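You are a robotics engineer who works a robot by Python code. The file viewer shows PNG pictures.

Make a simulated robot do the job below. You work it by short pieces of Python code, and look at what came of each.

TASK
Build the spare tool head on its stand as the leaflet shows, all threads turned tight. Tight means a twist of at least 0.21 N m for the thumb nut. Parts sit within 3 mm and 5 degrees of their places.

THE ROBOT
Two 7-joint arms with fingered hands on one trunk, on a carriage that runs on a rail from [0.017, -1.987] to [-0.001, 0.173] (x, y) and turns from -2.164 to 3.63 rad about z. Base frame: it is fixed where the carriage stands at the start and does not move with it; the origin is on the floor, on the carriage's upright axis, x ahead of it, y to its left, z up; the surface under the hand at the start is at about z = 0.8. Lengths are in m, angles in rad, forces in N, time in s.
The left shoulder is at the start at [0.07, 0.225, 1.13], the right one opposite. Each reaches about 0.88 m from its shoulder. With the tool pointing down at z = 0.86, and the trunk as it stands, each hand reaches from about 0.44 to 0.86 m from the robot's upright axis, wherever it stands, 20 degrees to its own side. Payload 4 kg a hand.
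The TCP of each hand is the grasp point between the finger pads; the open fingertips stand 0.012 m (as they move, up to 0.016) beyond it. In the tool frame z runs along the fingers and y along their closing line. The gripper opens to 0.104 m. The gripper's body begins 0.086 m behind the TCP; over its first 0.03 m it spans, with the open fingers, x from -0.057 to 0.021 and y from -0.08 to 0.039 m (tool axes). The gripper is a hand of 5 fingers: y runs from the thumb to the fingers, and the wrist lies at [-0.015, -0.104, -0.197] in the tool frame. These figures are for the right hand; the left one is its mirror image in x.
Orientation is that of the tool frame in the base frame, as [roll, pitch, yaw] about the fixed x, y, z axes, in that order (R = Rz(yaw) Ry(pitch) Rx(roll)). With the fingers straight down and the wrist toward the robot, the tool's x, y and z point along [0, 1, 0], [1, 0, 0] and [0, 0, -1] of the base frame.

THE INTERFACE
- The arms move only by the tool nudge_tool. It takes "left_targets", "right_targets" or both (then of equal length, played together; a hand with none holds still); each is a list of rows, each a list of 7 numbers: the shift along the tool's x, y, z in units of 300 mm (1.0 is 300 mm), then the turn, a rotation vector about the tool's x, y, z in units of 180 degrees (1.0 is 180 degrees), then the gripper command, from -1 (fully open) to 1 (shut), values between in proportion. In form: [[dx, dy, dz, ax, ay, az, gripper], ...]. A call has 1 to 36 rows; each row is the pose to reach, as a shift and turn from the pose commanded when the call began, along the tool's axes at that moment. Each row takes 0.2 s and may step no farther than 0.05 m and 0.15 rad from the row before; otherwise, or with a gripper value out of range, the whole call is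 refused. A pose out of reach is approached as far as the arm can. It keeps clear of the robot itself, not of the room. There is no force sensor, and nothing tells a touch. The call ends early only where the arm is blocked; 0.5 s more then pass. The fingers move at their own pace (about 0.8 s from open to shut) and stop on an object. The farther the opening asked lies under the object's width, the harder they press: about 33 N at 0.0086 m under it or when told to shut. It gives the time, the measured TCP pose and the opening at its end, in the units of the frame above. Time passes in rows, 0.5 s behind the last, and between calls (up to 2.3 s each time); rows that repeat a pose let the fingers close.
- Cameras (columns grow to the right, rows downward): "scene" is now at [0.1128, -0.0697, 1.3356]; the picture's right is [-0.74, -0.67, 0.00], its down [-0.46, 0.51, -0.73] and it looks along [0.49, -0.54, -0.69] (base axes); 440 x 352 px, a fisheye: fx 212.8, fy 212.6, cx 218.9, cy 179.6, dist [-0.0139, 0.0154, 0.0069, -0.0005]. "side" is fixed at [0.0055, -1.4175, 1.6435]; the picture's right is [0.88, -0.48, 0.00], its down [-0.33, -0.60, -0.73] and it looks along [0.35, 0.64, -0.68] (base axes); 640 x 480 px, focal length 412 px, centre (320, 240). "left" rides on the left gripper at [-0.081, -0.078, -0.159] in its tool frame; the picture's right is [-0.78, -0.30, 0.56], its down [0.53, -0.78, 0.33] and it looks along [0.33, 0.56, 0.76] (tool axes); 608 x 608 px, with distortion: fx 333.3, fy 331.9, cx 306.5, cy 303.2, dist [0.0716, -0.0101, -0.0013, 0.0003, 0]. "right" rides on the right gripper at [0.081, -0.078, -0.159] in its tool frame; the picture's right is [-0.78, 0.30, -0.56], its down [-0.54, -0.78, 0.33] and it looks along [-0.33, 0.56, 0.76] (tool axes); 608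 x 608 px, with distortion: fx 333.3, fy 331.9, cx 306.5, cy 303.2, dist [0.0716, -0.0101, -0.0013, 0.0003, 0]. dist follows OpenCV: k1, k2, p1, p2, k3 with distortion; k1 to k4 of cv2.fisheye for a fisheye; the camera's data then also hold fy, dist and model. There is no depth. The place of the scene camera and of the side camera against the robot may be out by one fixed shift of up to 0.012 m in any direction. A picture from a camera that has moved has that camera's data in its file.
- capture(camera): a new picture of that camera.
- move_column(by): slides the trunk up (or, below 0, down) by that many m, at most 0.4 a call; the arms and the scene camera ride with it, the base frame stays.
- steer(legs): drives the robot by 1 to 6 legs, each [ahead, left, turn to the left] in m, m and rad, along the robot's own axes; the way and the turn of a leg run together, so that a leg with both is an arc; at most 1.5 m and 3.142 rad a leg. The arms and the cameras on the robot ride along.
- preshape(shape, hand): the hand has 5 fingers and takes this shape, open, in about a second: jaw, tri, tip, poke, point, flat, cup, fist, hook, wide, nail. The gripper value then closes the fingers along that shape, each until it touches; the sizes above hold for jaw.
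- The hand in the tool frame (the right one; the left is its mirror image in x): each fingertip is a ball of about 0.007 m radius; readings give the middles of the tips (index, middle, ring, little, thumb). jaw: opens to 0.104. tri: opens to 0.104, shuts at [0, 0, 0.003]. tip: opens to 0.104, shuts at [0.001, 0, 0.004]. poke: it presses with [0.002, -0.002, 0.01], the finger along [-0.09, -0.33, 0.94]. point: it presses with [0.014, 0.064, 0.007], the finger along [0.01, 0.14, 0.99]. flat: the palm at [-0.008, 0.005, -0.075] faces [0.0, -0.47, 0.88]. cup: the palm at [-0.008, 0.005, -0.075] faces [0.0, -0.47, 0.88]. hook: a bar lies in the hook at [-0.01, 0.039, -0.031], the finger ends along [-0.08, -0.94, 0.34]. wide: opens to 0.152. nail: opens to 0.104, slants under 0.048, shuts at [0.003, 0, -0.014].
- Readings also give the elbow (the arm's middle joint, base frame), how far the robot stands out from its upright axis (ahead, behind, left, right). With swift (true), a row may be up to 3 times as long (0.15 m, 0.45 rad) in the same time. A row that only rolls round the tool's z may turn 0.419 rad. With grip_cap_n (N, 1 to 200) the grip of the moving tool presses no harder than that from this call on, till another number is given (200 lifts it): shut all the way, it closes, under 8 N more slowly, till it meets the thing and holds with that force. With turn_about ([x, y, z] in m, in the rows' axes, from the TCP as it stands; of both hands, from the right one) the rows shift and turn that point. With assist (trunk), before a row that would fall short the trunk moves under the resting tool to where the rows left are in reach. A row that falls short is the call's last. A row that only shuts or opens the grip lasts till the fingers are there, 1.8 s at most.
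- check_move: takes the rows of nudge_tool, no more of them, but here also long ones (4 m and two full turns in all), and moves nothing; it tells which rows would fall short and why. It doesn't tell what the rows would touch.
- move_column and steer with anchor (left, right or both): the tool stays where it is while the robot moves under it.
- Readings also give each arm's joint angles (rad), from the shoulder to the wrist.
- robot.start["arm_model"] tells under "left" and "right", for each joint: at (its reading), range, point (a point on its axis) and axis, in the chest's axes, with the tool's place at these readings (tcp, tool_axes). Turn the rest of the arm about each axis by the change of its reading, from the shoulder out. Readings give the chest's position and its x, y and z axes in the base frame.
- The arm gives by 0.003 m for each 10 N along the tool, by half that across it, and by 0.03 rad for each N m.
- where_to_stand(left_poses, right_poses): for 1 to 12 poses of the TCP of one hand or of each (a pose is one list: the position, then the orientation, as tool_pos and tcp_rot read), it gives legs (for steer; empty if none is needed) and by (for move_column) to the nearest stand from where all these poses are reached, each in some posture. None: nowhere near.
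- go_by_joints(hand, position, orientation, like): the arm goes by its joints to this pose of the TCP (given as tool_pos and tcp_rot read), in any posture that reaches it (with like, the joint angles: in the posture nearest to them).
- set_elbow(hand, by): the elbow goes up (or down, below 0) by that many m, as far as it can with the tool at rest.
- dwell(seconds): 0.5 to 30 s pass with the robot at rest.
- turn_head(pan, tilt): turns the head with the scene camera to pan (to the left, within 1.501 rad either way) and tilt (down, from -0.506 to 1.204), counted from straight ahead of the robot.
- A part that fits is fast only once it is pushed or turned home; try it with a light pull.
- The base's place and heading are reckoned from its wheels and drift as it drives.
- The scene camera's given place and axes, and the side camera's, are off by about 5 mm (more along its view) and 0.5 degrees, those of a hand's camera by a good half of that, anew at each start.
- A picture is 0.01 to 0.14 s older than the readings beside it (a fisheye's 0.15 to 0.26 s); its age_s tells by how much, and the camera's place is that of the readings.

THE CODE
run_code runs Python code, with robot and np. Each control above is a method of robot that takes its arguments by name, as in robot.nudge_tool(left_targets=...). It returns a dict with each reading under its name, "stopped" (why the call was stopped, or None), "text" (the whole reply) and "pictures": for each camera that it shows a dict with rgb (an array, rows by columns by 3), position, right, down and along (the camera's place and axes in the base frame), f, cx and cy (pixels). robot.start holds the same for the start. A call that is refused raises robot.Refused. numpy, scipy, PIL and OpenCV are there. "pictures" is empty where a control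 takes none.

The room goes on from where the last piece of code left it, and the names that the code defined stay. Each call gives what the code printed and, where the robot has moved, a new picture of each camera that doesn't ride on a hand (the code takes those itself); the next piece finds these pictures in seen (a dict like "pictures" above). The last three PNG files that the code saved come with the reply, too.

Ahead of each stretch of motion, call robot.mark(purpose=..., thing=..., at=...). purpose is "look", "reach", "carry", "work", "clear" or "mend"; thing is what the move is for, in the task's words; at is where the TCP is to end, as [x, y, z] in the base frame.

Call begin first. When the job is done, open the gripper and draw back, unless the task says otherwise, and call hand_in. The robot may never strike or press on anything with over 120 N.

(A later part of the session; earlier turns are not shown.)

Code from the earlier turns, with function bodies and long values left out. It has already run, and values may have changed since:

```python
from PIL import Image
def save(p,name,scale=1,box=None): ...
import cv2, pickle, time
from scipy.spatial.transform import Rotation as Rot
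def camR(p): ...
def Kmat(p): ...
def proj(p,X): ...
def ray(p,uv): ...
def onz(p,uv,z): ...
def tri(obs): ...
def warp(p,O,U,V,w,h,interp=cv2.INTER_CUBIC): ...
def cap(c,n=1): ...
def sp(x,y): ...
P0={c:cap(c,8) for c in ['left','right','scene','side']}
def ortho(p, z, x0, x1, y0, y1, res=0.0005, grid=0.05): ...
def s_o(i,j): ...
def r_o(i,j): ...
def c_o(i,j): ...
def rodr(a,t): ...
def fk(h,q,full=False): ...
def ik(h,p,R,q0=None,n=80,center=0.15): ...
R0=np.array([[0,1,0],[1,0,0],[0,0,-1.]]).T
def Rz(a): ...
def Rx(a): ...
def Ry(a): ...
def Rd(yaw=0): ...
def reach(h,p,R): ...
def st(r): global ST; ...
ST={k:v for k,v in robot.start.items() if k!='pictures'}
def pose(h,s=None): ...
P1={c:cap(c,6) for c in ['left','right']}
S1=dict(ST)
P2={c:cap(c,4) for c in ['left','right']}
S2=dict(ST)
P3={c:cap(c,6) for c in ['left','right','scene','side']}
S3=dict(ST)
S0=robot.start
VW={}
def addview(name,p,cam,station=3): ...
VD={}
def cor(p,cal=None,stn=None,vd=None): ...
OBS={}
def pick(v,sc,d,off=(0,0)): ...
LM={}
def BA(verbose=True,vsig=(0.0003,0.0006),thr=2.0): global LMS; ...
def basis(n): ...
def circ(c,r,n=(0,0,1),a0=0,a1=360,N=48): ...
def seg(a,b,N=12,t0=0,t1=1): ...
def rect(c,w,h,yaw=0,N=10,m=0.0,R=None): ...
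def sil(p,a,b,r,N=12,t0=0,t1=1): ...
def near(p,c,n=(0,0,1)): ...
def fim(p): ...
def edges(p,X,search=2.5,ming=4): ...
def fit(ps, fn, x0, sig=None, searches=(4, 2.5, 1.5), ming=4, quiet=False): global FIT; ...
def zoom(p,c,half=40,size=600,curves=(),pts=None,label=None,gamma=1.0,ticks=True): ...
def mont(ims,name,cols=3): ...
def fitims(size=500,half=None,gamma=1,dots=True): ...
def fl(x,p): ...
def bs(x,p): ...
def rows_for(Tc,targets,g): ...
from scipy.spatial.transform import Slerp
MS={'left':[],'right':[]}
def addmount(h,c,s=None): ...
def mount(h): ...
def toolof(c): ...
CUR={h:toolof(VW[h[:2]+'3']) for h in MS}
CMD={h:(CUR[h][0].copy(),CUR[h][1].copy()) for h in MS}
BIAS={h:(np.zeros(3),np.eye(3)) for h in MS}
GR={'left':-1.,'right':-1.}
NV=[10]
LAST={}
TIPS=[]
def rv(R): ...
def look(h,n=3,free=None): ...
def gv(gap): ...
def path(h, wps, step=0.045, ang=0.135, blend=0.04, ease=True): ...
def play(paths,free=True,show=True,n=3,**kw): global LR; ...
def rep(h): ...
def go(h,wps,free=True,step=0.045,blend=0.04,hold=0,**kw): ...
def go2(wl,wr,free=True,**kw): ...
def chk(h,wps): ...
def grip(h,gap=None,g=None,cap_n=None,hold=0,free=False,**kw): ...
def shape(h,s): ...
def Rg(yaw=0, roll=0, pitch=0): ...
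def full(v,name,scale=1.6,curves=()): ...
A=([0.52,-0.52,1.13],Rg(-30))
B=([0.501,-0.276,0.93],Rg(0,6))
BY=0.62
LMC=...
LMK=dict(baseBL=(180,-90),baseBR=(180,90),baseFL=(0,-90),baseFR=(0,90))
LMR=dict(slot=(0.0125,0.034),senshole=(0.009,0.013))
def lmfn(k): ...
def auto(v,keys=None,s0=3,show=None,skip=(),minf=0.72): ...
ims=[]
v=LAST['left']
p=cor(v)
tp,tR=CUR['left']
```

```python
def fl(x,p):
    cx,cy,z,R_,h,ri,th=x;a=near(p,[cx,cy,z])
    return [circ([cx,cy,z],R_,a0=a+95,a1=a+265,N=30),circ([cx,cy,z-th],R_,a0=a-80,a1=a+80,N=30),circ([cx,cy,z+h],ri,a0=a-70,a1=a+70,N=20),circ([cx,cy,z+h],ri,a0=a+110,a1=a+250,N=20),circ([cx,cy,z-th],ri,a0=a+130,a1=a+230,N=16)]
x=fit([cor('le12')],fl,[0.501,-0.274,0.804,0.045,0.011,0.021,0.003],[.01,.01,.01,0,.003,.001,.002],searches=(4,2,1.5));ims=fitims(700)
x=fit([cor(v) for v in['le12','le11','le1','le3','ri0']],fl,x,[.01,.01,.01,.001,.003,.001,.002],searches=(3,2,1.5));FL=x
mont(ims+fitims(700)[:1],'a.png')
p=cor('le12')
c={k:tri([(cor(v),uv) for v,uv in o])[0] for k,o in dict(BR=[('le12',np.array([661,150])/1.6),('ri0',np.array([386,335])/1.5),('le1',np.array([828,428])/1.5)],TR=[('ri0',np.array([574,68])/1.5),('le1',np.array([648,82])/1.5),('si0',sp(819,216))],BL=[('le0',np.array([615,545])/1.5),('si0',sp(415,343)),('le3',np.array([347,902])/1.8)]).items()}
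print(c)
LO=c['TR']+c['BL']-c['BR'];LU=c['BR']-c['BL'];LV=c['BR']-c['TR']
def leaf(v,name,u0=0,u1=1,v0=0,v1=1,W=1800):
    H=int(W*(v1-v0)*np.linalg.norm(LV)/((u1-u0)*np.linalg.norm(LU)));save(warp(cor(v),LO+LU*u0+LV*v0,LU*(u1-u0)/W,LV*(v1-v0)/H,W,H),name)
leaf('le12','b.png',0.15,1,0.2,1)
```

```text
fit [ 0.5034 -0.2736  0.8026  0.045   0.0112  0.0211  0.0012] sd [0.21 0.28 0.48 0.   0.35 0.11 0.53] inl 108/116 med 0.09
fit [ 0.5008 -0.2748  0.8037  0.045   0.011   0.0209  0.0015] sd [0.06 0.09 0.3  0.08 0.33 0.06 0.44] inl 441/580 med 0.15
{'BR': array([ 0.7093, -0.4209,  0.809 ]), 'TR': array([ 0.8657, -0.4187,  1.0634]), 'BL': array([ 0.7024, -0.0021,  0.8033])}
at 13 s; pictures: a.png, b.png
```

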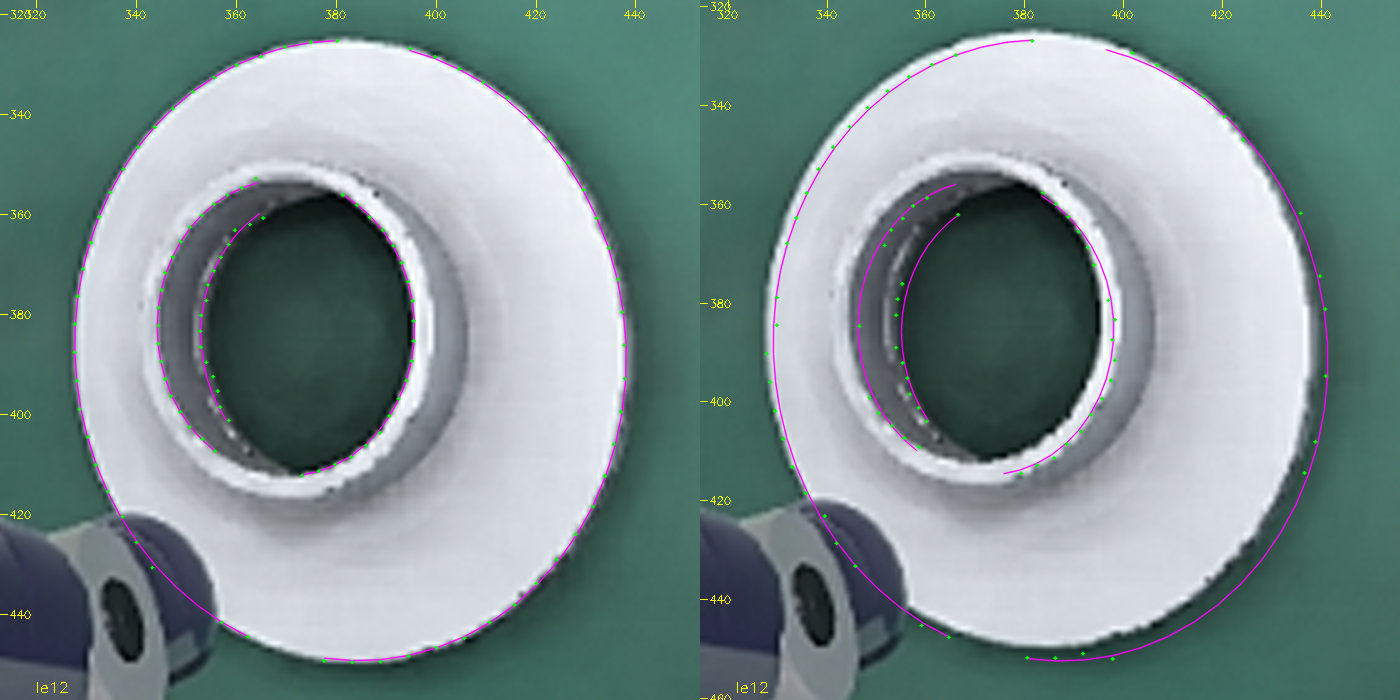

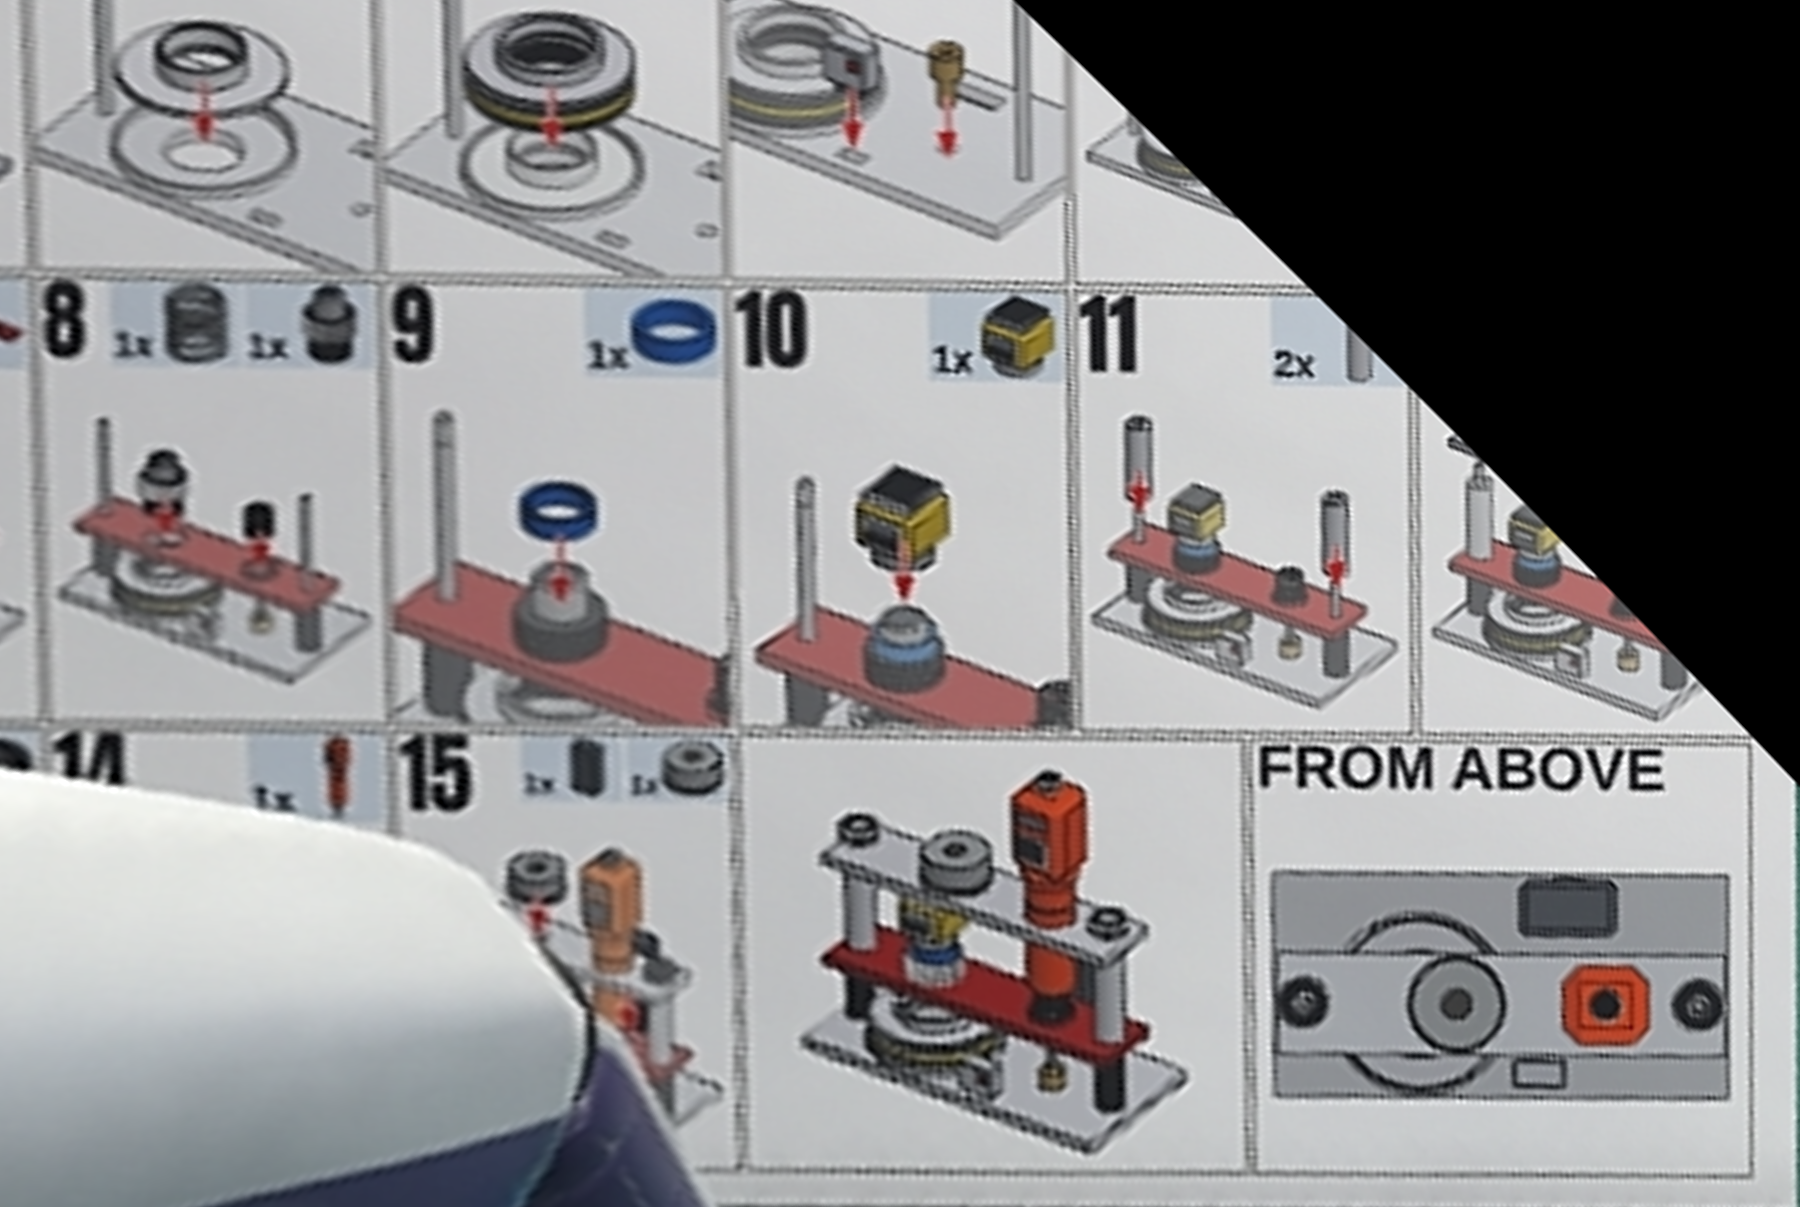

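```python
def obsfit(k,views,fn,x0,sig,sg=0.3,searches=(4,2,1.5),ims=None):
    # x[0:3] is the landmark
    for v in views:
        p=cor(v);x=fit([p],fn,x0,sig,searches=searches,quiet=True)
        if FIT['inl']>0.5*FIT['n']: OBS[(v,k)]=(proj(p,x[:3]),sg)
        else: print('poor',v,k)
        if ims is not None: ims+=fitims(300,dots=False)
ims=[]
obsfit('flange',['le12','le11','le1','le2','le3','ri0'],fl,FL,[.01,.01,0,0,0,0,0],ims=ims)
def blu(x,p):
    a=near(p,x[:3]);return [circ(x[:3],x[3],a0=a+100,a1=a+260,N=16),circ(x[:3],x[4],N=30),circ(x[:3]-[0,0,x[5]],x[3],a0=a-70,a1=a+70,N=16)]
LM['blue']=tri([(cor('le12'),np.array([588.5,321])/1.6),(cor('le1'),OBS[('le1','blue')][0]),(cor('ri0'),OBS[('ri0','blue')][0])])[0]
BLU=fit([cor('le12')],blu,[*LM['blue'],0.017,0.013,0.009],[.01,.01,0,.002,.002,.003]);ims+=fitims(300)
obsfit('blue',['le12','le1','le2','ri0','ri1','ri2'],blu,BLU,[.01,.01,0,0,0,0],ims=ims)
mont(ims,'a.png',6)
pick('le12',1.6,dict(sil2top=(387,835),pegBL=(516,887),leafBR=(661,150)))
pick('le1',1.5,dict(leafBR=(828,428)));pick('ri0',1.5,dict(leafBR=(386,335)));pick('ri1',1.8,dict(leafBR=(228,234)));pick('le3',1.8,dict(leafBR=(621,748)))
OBS[('sc0','pegBL')]=(c_o(303,792),1.0)
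BA(vsig=(0.0007,0.0014))
for k in ['flange','blue','blk1top','basehole','greymid']: print(k,LM[k],np.round(LMS[k]*1000,1))
```

```text
fit [ 0.6437 -0.3423  0.8116  0.0147  0.0144  0.0089] sd [0.26 0.29 0.   0.36 0.23 0.78] inl 43/62 med 0.29
left [ 1.3 -1.3 -1.6 -4.7  0.8 -0.1] +- [1.7 1.5 1.8 1.9 2.4 2.2]
right [ 0.6  0.4 -1.8 -1.8  2.2  0.9] +- [1.7 1.7 1.8 2.6 2.1 2.1]
scene [-4.9  3.1  1.8  5.3 -8.3 -4.1] +- [3.4 3.3 2.6 4.3 4.6 3.4]
side [ 4.1  5.2  2.1 -6.   0.4  3.6] +- [4.4 4.9 4.3 4.  3.8 3.9]
stn [-1.5804  0.8453 -0.5789] [-0.5901  0.4156  0.4341]
le1 5 med 0.16 [-0.1 -0.2  0.2  0.7 -0.2 -0. ] []
le11 18 med 0.07 [-0.2 -0.2  0.1 -0.1 -0.4  0.1] []
le12 6 med 0.20 [ 0.3  0.1 -0.2 -0.3  0.2 -0.2] []
le2 5 med 0.14 [ 0.2  0.3 -0.3 -0.9  0.8  0.1] []
le3 12 med 0.12 [-0.1 -0.2  0.2  0.2 -0.3  0.1] []
ri0 29 med 0.16 [ 0.3 -0.2  0.  -0.1  0.3  0.2] [('leafBR', 2.2)]
ri1 28 med 0.12 [ 0.1 -0.1  0.6  0.4  1.6 -0.1] [('blue', 0.8)]
ri2 21 med 0.09 [-0.1 -0.  -0.4  0.2 -0.9  0.1] []
ri3 12 med 0.06 [-0.2  0.3 -0.3 -0.6 -0.8 -0.2] []
sc0 30 med 0.49 [ 0.1  0.3 -0.2 -0.6  0.1 -0.2] []
sc3 23 med 0.35 [-0.1 -0.2  0.2  0.7 -0.3  0.1] []
si0 39 med 0.25 [ 0.   0.   0.  -0.1  0.   0.1] []
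flange [ 0.5016 -0.2742  0.8052] [1.6 1.6 2.6]
blue [ 0.6452 -0.3416  0.8096] [1.7 1.6 2.5]
blk1top [ 0.5896 -0.3024  0.8502] [1.6 1.6 2.5]
basehole [ 0.4331 -0.5534  0.8583] [1.4 1.5 2.4]
greymid [ 0.7681 -0.6064  0.8075] [1.9 1.8 2.9]
at 13 s; pictures: a.png
```

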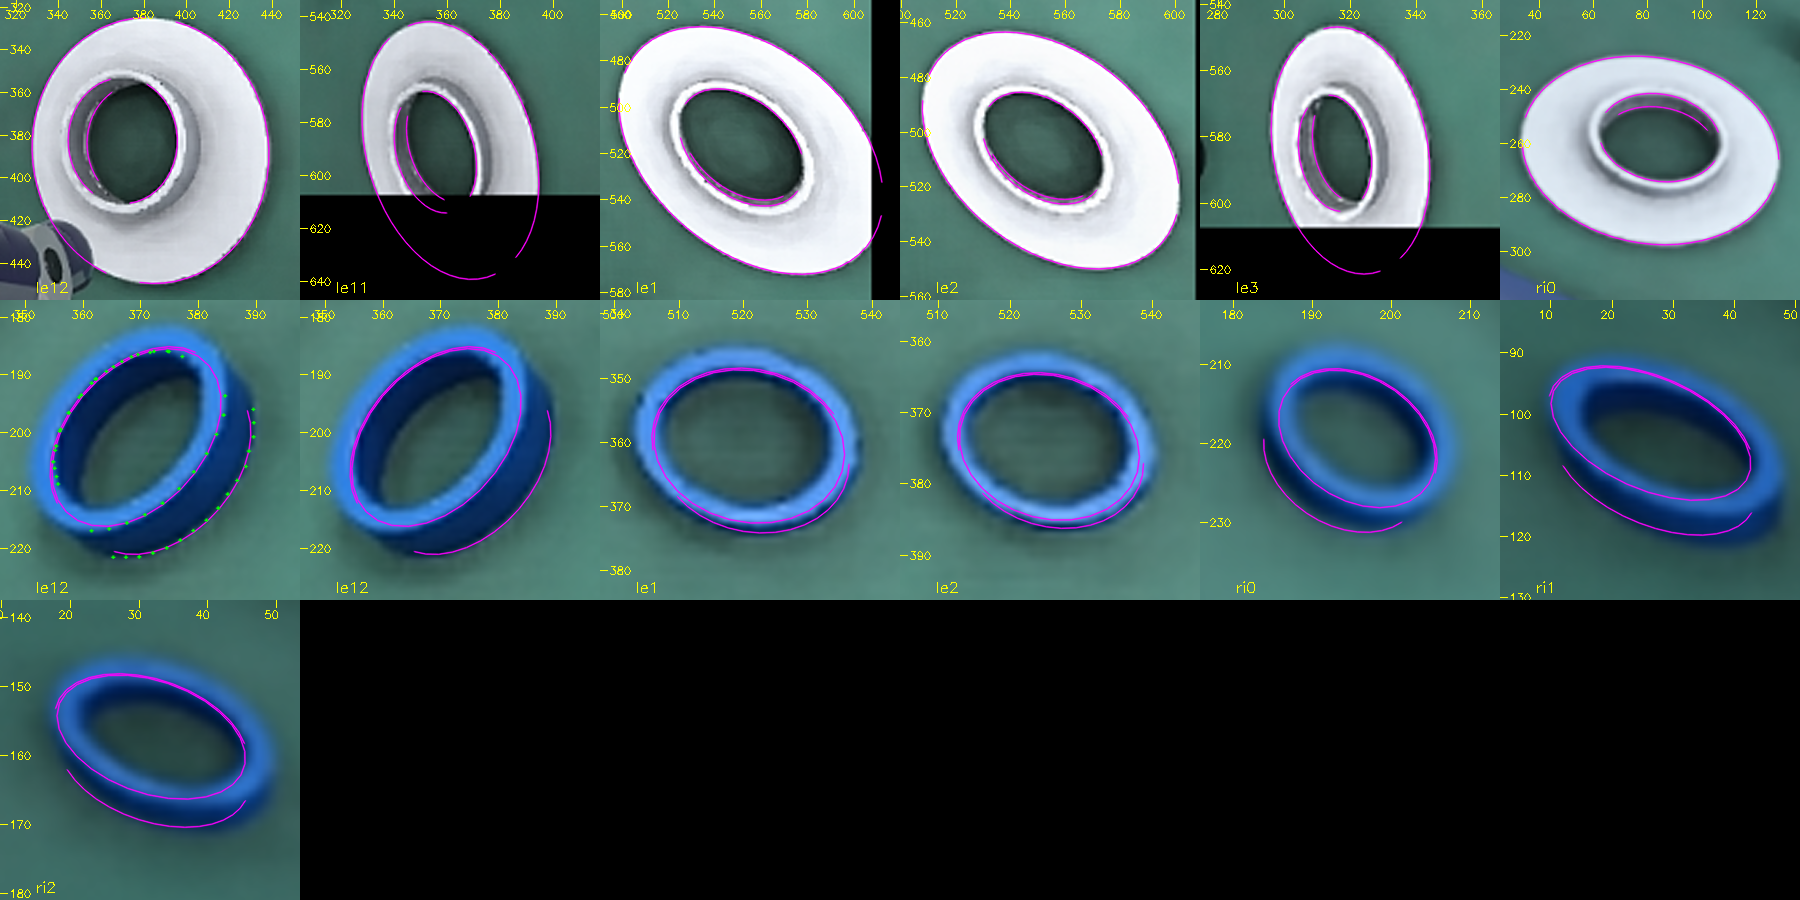

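```python
for v in ['le12','le1','le2','ri0','ri1','ri2']: OBS[(v,'blue')]=(OBS[(v,'blue')][0],2.0)
x=fit([cor('le12')],fl,FL,[.01,.01,.01,0,0,0,0])
go('left',[([0.5016,-0.2745,0.83],Rg(0,6,1.5),None),([0.5016,-0.2745,0.817],None,None,0.01)],step=0.03)
a=zoom(cor(LAST['left']),CUR['left'][0],110,700)
grip('left',g=1,cap_n=12)
b=zoom(cor(LAST['left']),CUR['left'][0],110,700)
mont([a,b],'a.png')
```

```text
fit [ 0.5021 -0.2735  0.8037  0.045   0.011   0.0209  0.0015] sd [0.16 0.2  0.41 0.   0.   0.   0.  ] inl 107/116 med 0.23
left le13 t 14.8 p [ 0.5015 -0.2726  0.8159] rot [ 5.78 -1.53 -0.02] meas-cmd [0.9 1.5 0.9] [-0.14 -0.16  0.28] gap 0.0668 chest z 1.2318
left le14 t 15.6 p [ 0.502  -0.2726  0.8162] rot [ 5.77 -1.61  0.  ] meas-cmd [1.5 1.5 1.3] [-0.15 -0.24  0.3 ] gap 0.0588 chest z 1.2317
 tips [[-0.0086, 0.0351, 0.004], [0.009, 0.0305, 0.0042], [0.0251, -0.0075, -0.0545], [0.0358, -0.008, -0.0623], [-0.0003, -0.0407, 0.0024]]
at 16 s; pictures: scene, side, a.png
```

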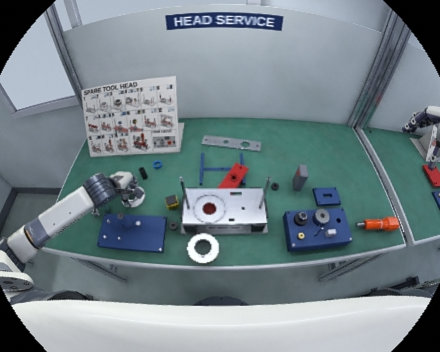

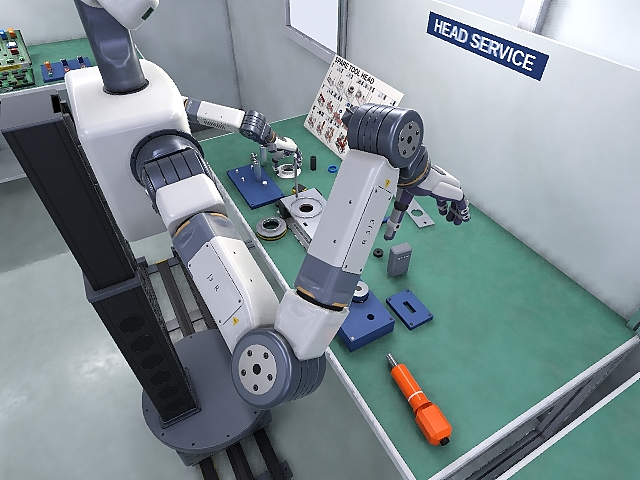

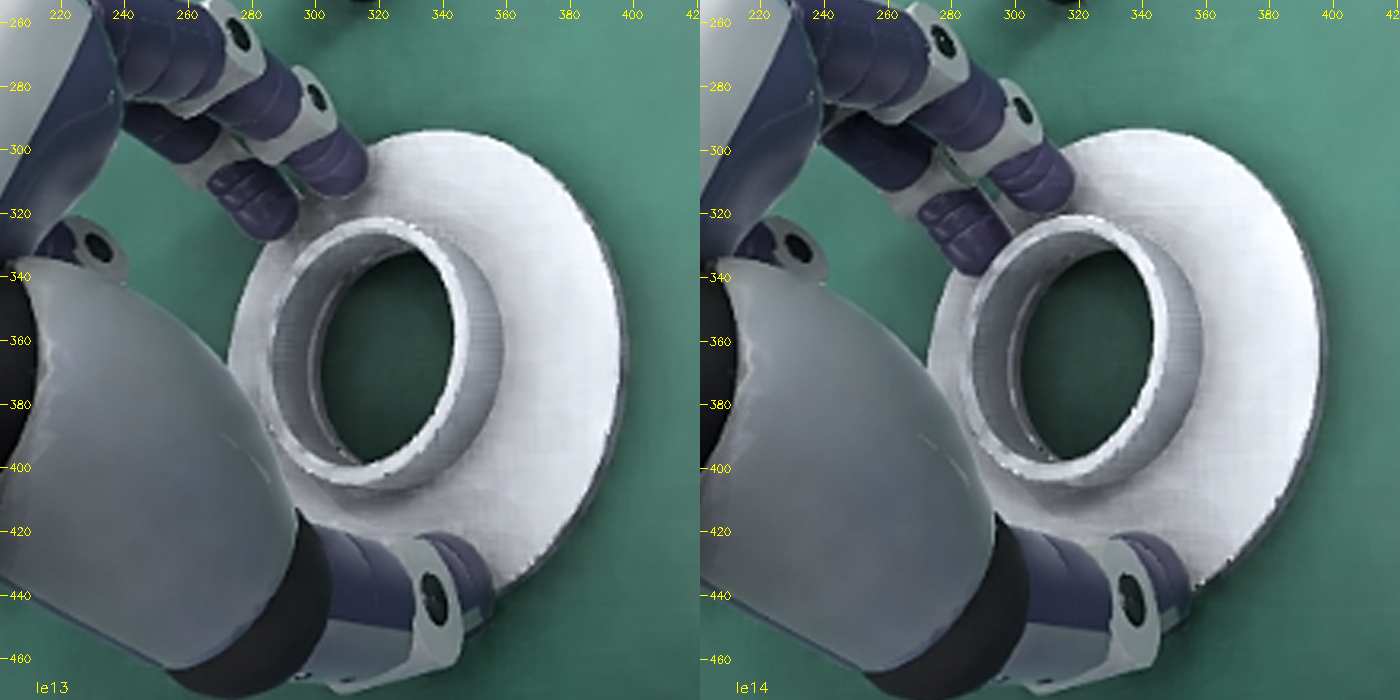

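```python
def rel(h,d=(0,0,0),dR=None,g=None,n=1,hold=0,free=False,about=None,**kw):
    p,R=CMD[h];d=np.asarray(d,float);w=np.zeros(3) if dR is None else Rot.from_matrix(dR).as_rotvec();g=GR[h] if g is None else g;v=[]
    c=np.zeros(3) if about is None else np.asarray(about)-CUR[h][0]
    for i in range(1,n+1):
        Q=Rot.from_rotvec(w*i/n).as_matrix();v.append((p+d*i/n+c-Q@c,Q@R,GR[h]+(g-GR[h])*i/n))
    return play({h:v+[v[-1]]*hold},free=free,**kw)
def tips(h): return np.array(ST[h+'_fingertips'])[[0,1,4]]
rel('left',[0,-0.001,0.002],hold=2);print(tips('left'))
save(zoom(cor(LAST['left']),CUR['left'][0],110,700),'a.png')
```

```text
left le15 t 16.7 p [ 0.5018 -0.2748  0.8175] rot [ 5.8  -1.34  0.03] meas-cmd [1.2 0.4 0.5] [-0.12  0.03  0.33] gap 0.0474 chest z 1.2317
[[-0.0093  0.0192  0.0052]
 [ 0.0082  0.0272  0.0039]
 [-0.0003 -0.0407  0.0024]]
at 17 s; pictures: scene, side, a.png
```

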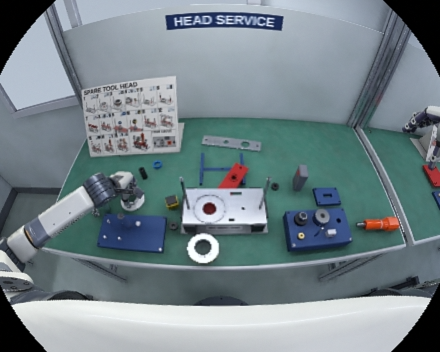

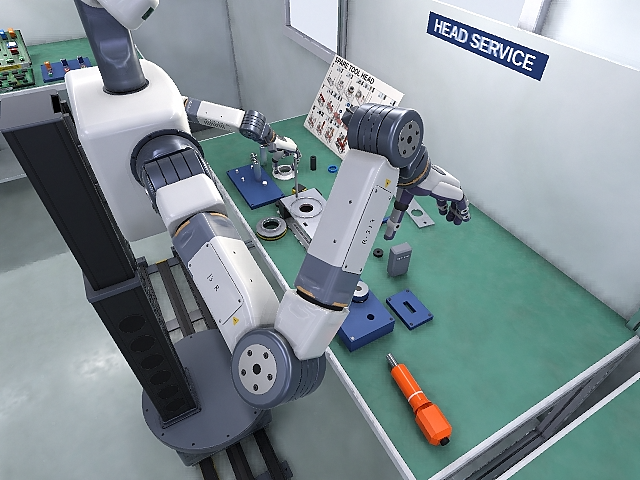

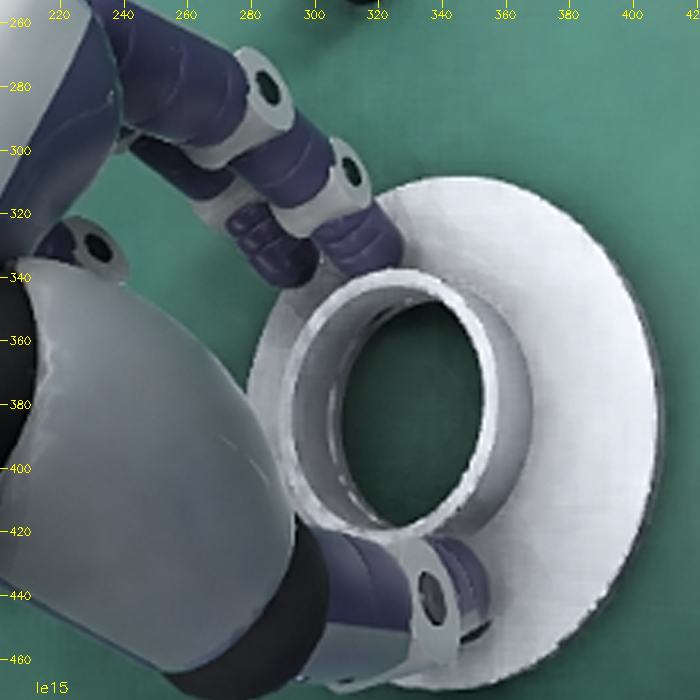

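```python
robot.mark(purpose='carry',thing='white flange (step 2)',at=[0.44,-0.55,0.875])
go('left',[([0.502,-0.275,0.835],None,None,0.008),([0.50,-0.285,0.92],None,None)]);print(tips('left'))
def axis(a,b): n=np.array([a,b,1.0]);return n/np.linalg.norm(n)
def flh(x,p):
    c=x[:3];n=axis(x[3],x[4]);a=near(p,c,n);h,ri,th=0.011,0.0209,0.0015
    return [circ(c-n*th,0.045,n,a0=a-80,a1=a+100,N=40),circ(c,0.045,n,a0=a+100,a1=a+125,N=6),circ(c+n*h,ri,n,a0=a-70,a1=a+70,N=20),circ(c+n*h,ri,n,a0=a+110,a1=a+250,N=20),circ(c-n*th,ri,n,a0=a+130,a1=a+230,N=16)]
tp,tR=toolof('le15');x=fit([cor('le15')],flh,[0.4915,-0.28,0.8045,0,0],[.01,.01,.003,.02,.02],searches=(5,3,1.5));ims=fitims(700)
def inhand(c,v): tp,tR=toolof(v);return tR.T@(np.asarray(c)-tp)
def outhand(c,v): tp,tR=toolof(v);return tp+tR@c
c=outhand(inhand(x[:3],'le15'),LAST['left'])
x=fit([cor(LAST['left'])],flh,[*c,0,0],[.01,.01,.005,.1,.1],searches=(5,3,1.5));print(inhand(x[:3],LAST['left']))
mont(ims+fitims(700),'a.png')
```

```text
left le16 t 18.5 p [ 0.5003 -0.2855  0.9218] rot [ 5.78 -1.44  0.  ] meas-cmd [1.2 1.1 2.7] [-0.14 -0.08  0.3 ] gap 0.036 chest z 1.2311
[[-0.0101  0.0187  0.0052]
 [ 0.0087  0.0185  0.0016]
 [-0.0004 -0.0367  0.0028]]
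fit [ 0.4905 -0.2768  0.8044  0.0126  0.0193] sd [0.17 0.24 0.37 5.99 5.69] inl 58/102 med 0.41
fit [ 0.4911 -0.2878  0.9095  0.0064 -0.0544] sd [0.16 0.19 0.31 6.68 6.83] inl 80/102 med 0.22
[-0.0035 -0.0095  0.0117]
at 18 s; pictures: scene, side, a.png
```

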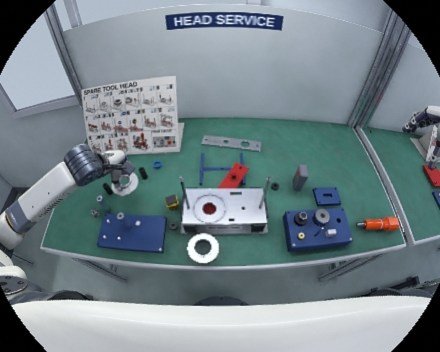

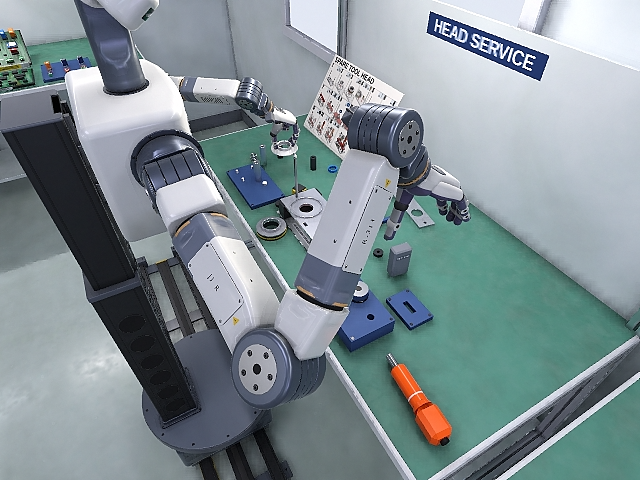

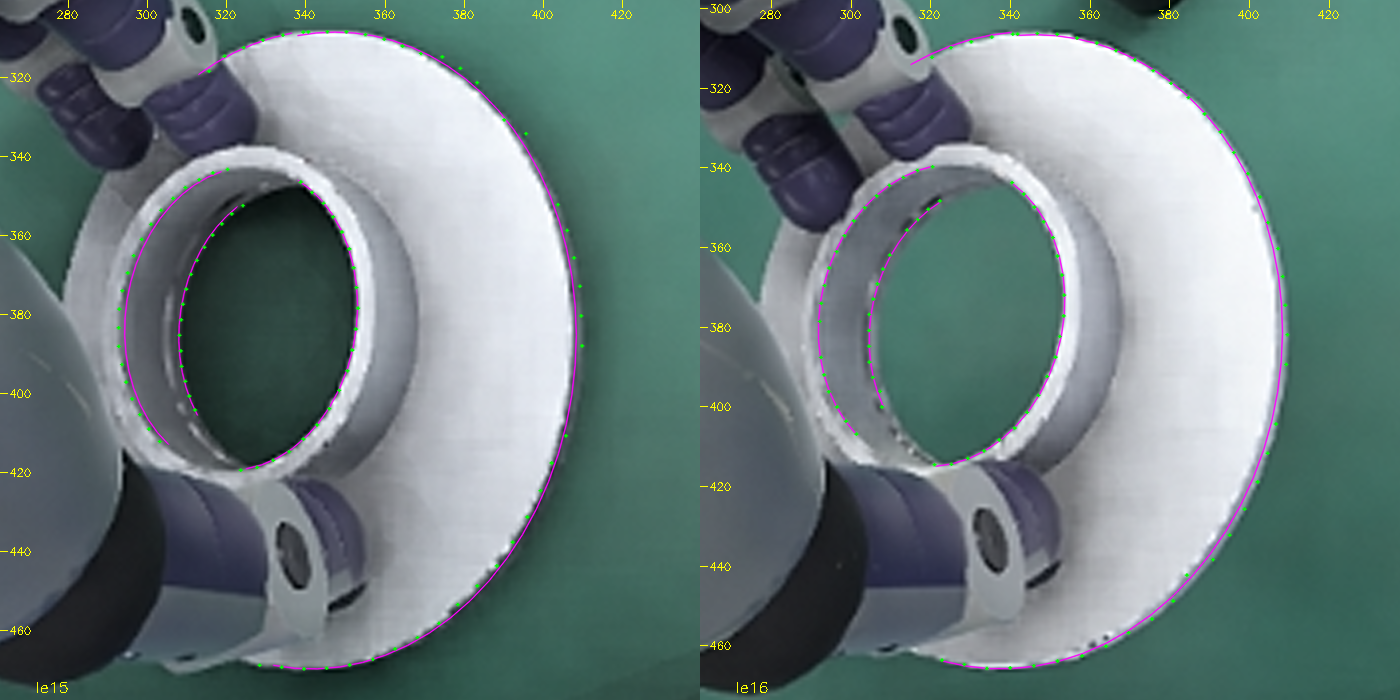

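```python
cin=inhand(x[:3],LAST['left']);nin=toolof(LAST['left'])[1].T@axis(x[3],x[4])
Rw=Rg(0,6,1.5);T=LM['basehole'].copy();pw=lambda z:np.r_[T[:2],z]-Rw@cin
go('left',[([0.49,-0.34,1.065],Rw),(pw(1.05),Rw),(pw(0.99),Rw,None,0.03)],blend=0.05)
v=LAST['left'];print(auto(v));p=cor(v)
full(v,'a.png',curves=[circ(outhand(cin,v),0.045,CUR['left'][1]@nin),circ(T,0.046)])
```

```text
left le17 t 21.2 p [ 0.4406 -0.5519  0.9985] rot [ 6.15 -1.39 -0.58] meas-cmd [-0.4  0.4 -1.1] [ 0.01  0.03 -0.12] gap 0.0351 chest z 1.2323
['greyholeL', 'greymid', 'greybig', 'greyholeR', 'redhole', 'Hscrew', 'bushhole', 'pegBR', 'blk2top', 'nutL', 'baseBL', 'baseBR', 'baseFL', 'slot', 'senshole']
at 21 s; pictures: scene, side, a.png
```

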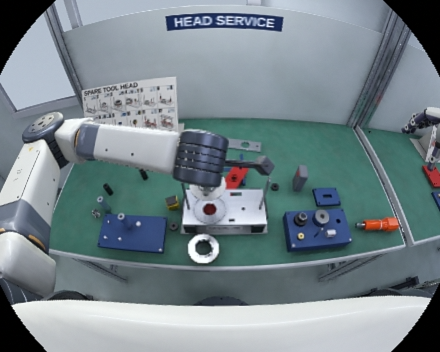

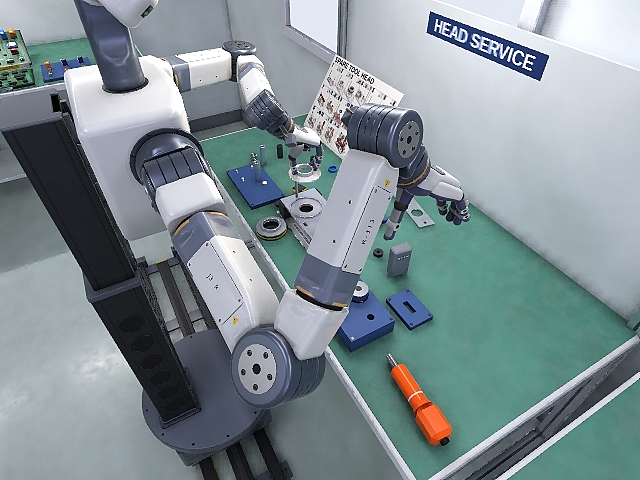

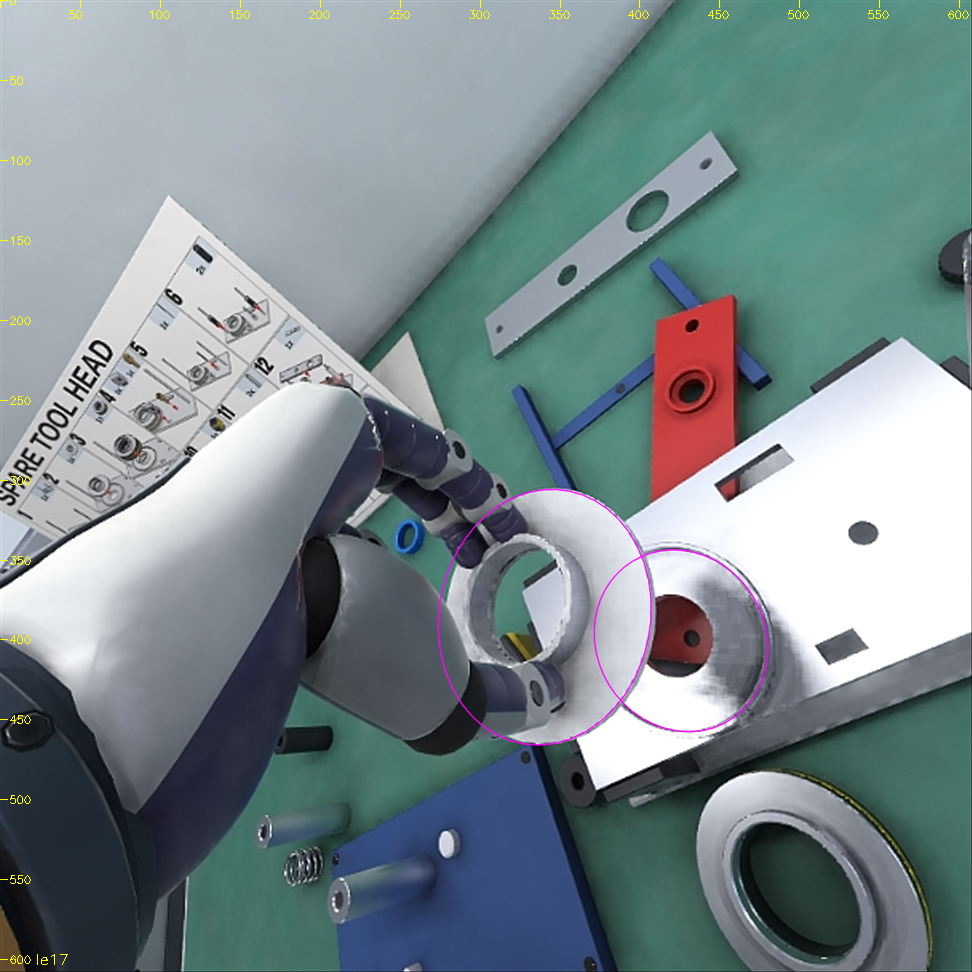

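```python
def BB(verbose=False):
    BA(verbose,vsig=(0.0005,0.001))
BB(True)
def held(h,fn,cin,nin,sig=(.004,.004,.004,.05,.05),extra=(),esig=(),searches=(4,2.5,1.5),v=None,others=()):
    v=v or LAST[h];tp,tR=toolof(v);n=tR@nin;n=n/n[2]
    x=fit([cor(v)]+[cor(o) for o in others],fn,[*(tp+tR@cin),n[0],n[1],*extra],[*sig,*esig],searches=searches)
    ci=tR.T@(x[:3]-tp);ni=tR.T@axis(x[3],x[4]);print(' in hand',ci*1000,'tilt deg',np.degrees(x[3:5]))
    return x,ci,ni
x,cin,nin=held('left',flh,cin,nin);print(tips('left'),LM['basehole'])
T=LM['basehole'].copy()
go('left',[(pw(0.882),Rw)],step=0.025)
v=LAST['left'];print(auto(v));BB();print(LM['basehole'],VD.get(v))
x,cin,nin=held('left',flh,cin,nin);T=LM['basehole'].copy()
mont([zoom(cor(v),T,150,900,[circ(x[:3],0.045,axis(*x[3:5])),(circ(T,0.046),1)]),zoom(cap('scene',3),[210,185],60,600)],'a.png')
```

```text
left [ 1.2 -1.1 -2.  -4.1  0.2 -0.3] +- [1.6 1.3 1.6 1.6 2.  1.8]
right [ 1.1  0.6 -2.1 -1.8  1.6  1. ] +- [1.6 1.5 1.7 2.2 1.8 1.7]
scene [-4.7  3.1  1.4  5.2 -8.5 -4.3] +- [3.3 3.3 2.5 4.1 4.5 3.1]
side [ 4.2  5.1  0.9 -6.3  0.4  3.6] +- [4.2 4.7 4.1 3.8 3.6 3.6]
stn [-1.3179  1.1301 -0.6979] [-0.4077  0.5982  0.9173]
le1 5 med 0.14 [-0.2 -0.3  0.2  0.7 -0.4 -0.2] []
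le11 18 med 0.09 [-0.2 -0.1  0.2 -0.2 -0.2  0.2] []
le12 6 med 0.10 [ 0.3  0.1 -0.2 -0.1  0.4  0. ] []
le17 15 med 0.10 [-0.1  0.  -0.1 -0.2 -0.4 -0.2] []
le2 5 med 0.12 [ 0.2  0.3 -0.3 -0.8  0.7  0.1] []
le3 12 med 0.09 [-0.  -0.1  0.2  0.5 -0.1  0. ] []
ri0 29 med 0.15 [ 0.2 -0.1  0.1 -0.1  0.2  0.1] [('leafBR', 2.0)]
ri1 28 med 0.13 [ 0.3 -0.   0.4  0.5  1.1  0.2] []
ri2 21 med 0.11 [-0.3 -0.1 -0.4 -0.  -0.7  0.1] []
ri3 12 med 0.06 [-0.1  0.2 -0.2 -0.4 -0.5 -0.3] []
sc0 30 med 0.49 [ 0.1  0.2 -0.1 -0.5  0.2 -0.1] []
sc3 23 med 0.41 [-0.1 -0.2  0.1  0.6 -0.3  0.1] []
si0 39 med 0.22 [ 0.   0.   0.  -0.1  0.   0. ] []
fit [ 0.4309 -0.5548  0.9868  0.0038 -0.0359] sd [0.16 0.19 0.33 7.65 6.92] inl 81/102 med 0.21
 in hand [ -4.2628 -10.0126  11.1225] tilt deg [ 0.2172 -2.0568]
[[-0.0101  0.0187  0.0052]
 [ 0.0086  0.0194  0.0027]
 [-0.0004 -0.0367  0.0028]] [ 0.4331 -0.5533  0.8582]
left le18 t 22.9 p [ 0.443  -0.5479  0.8923] rot [ 6.29 -1.49  0.13] meas-cmd [-0.3  2.7 -2.5] [0.29 0.03 0.17] gap 0.0359 chest z 1.2313
['greyholeL', 'greymid', 'greybig', 'greyholeR', 'redhole', 'Hscrew', 'bushhole', 'pegBR', 'baseBR', 'baseFL', 'slot', 'senshole']
[ 0.4333 -0.553   0.8584] [ 0.0001  0.0001 -0.0004  0.0004  0.001   0.0008]
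fit [ 0.4333 -0.55    0.8801 -0.0088 -0.0796] sd [0.17 0.2  0.33 6.99 8.  ] inl 79/102 med 0.26
 in hand [-3.3589 -9.9815 11.6846] tilt deg [-0.5056 -4.5615]
at 23 s; pictures: scene, side, a.png
```

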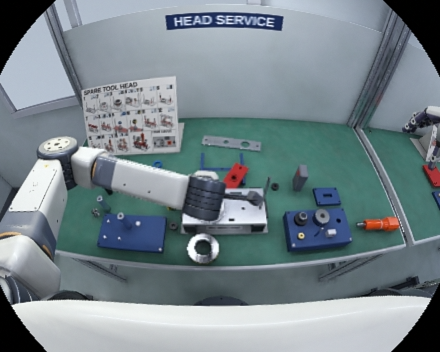

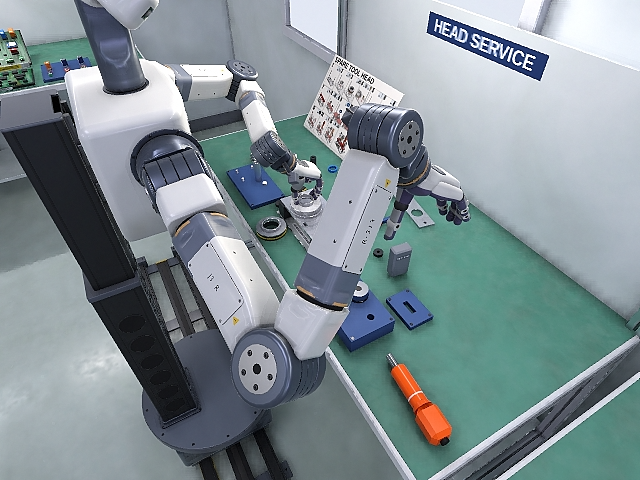

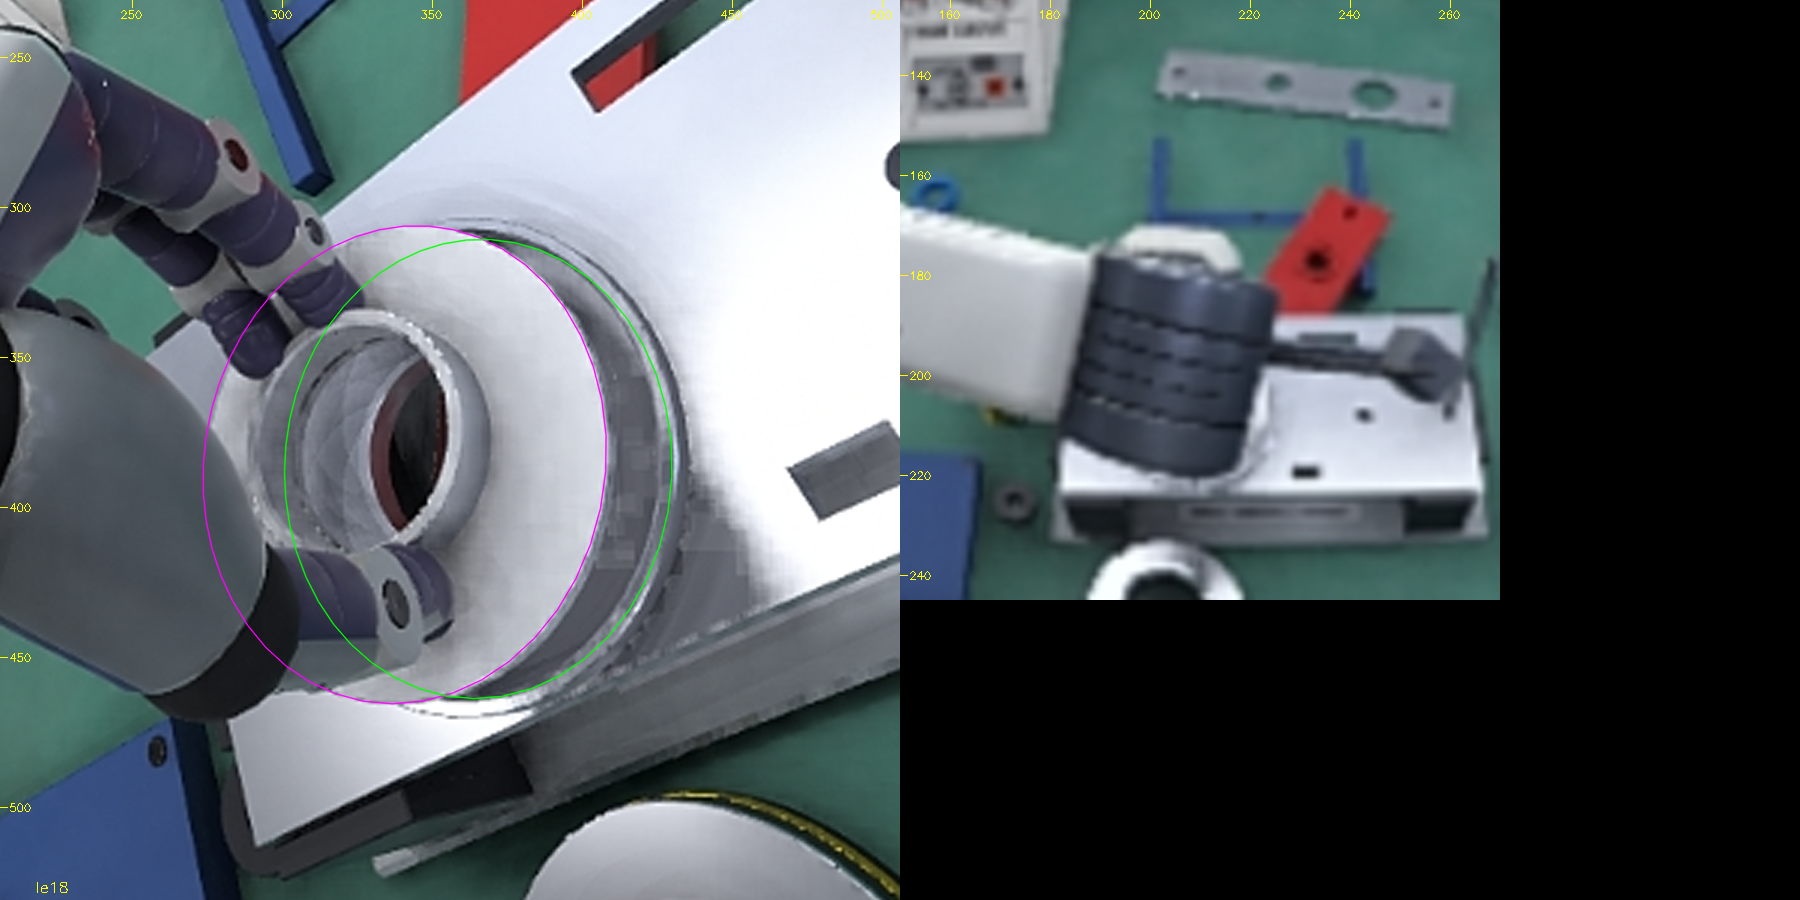

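```python
def place(h,cin,target,R=None,step=0.01,free=True,via=None,**kw):
    R=CUR[h][1] if R is None else R
    w=[(np.asarray(q)-R@cin,R,None,step) for q in (via or [])+[target]]
    return go(h,w,free=free,blend=0.005,**kw)
place('left',cin,[*T[:2],0.8665],R=Rg(0,5.3,1.5),step=0.008)
v=LAST['left'];auto(v);BB();T=LM['basehole'].copy();print(T)
x,cin,nin=held('left',flh,cin,nin)
mont([zoom(cor(v),T,110,900,[(circ(T,0.047),1)]),fitims(900)[0]],'a.png')
```

```text
left le19 t 23.8 p [ 0.443  -0.5531  0.8815] rot [ 4.99 -1.4  -0.18] meas-cmd [-0.2  0.3  0.3] [-0.02  0.13  0.12] gap 0.0358 chest z 1.2313
[ 0.4334 -0.5533  0.8587]
fit [ 0.4315 -0.5566  0.8736  0.0568 -0.0325] sd [0.18 0.19 0.36 6.44 7.53] inl 63/102 med 0.41
 in hand [ -4.2309 -11.633    7.2443] tilt deg [ 3.2563 -1.8632]
at 24 s; pictures: scene, side, a.png
```

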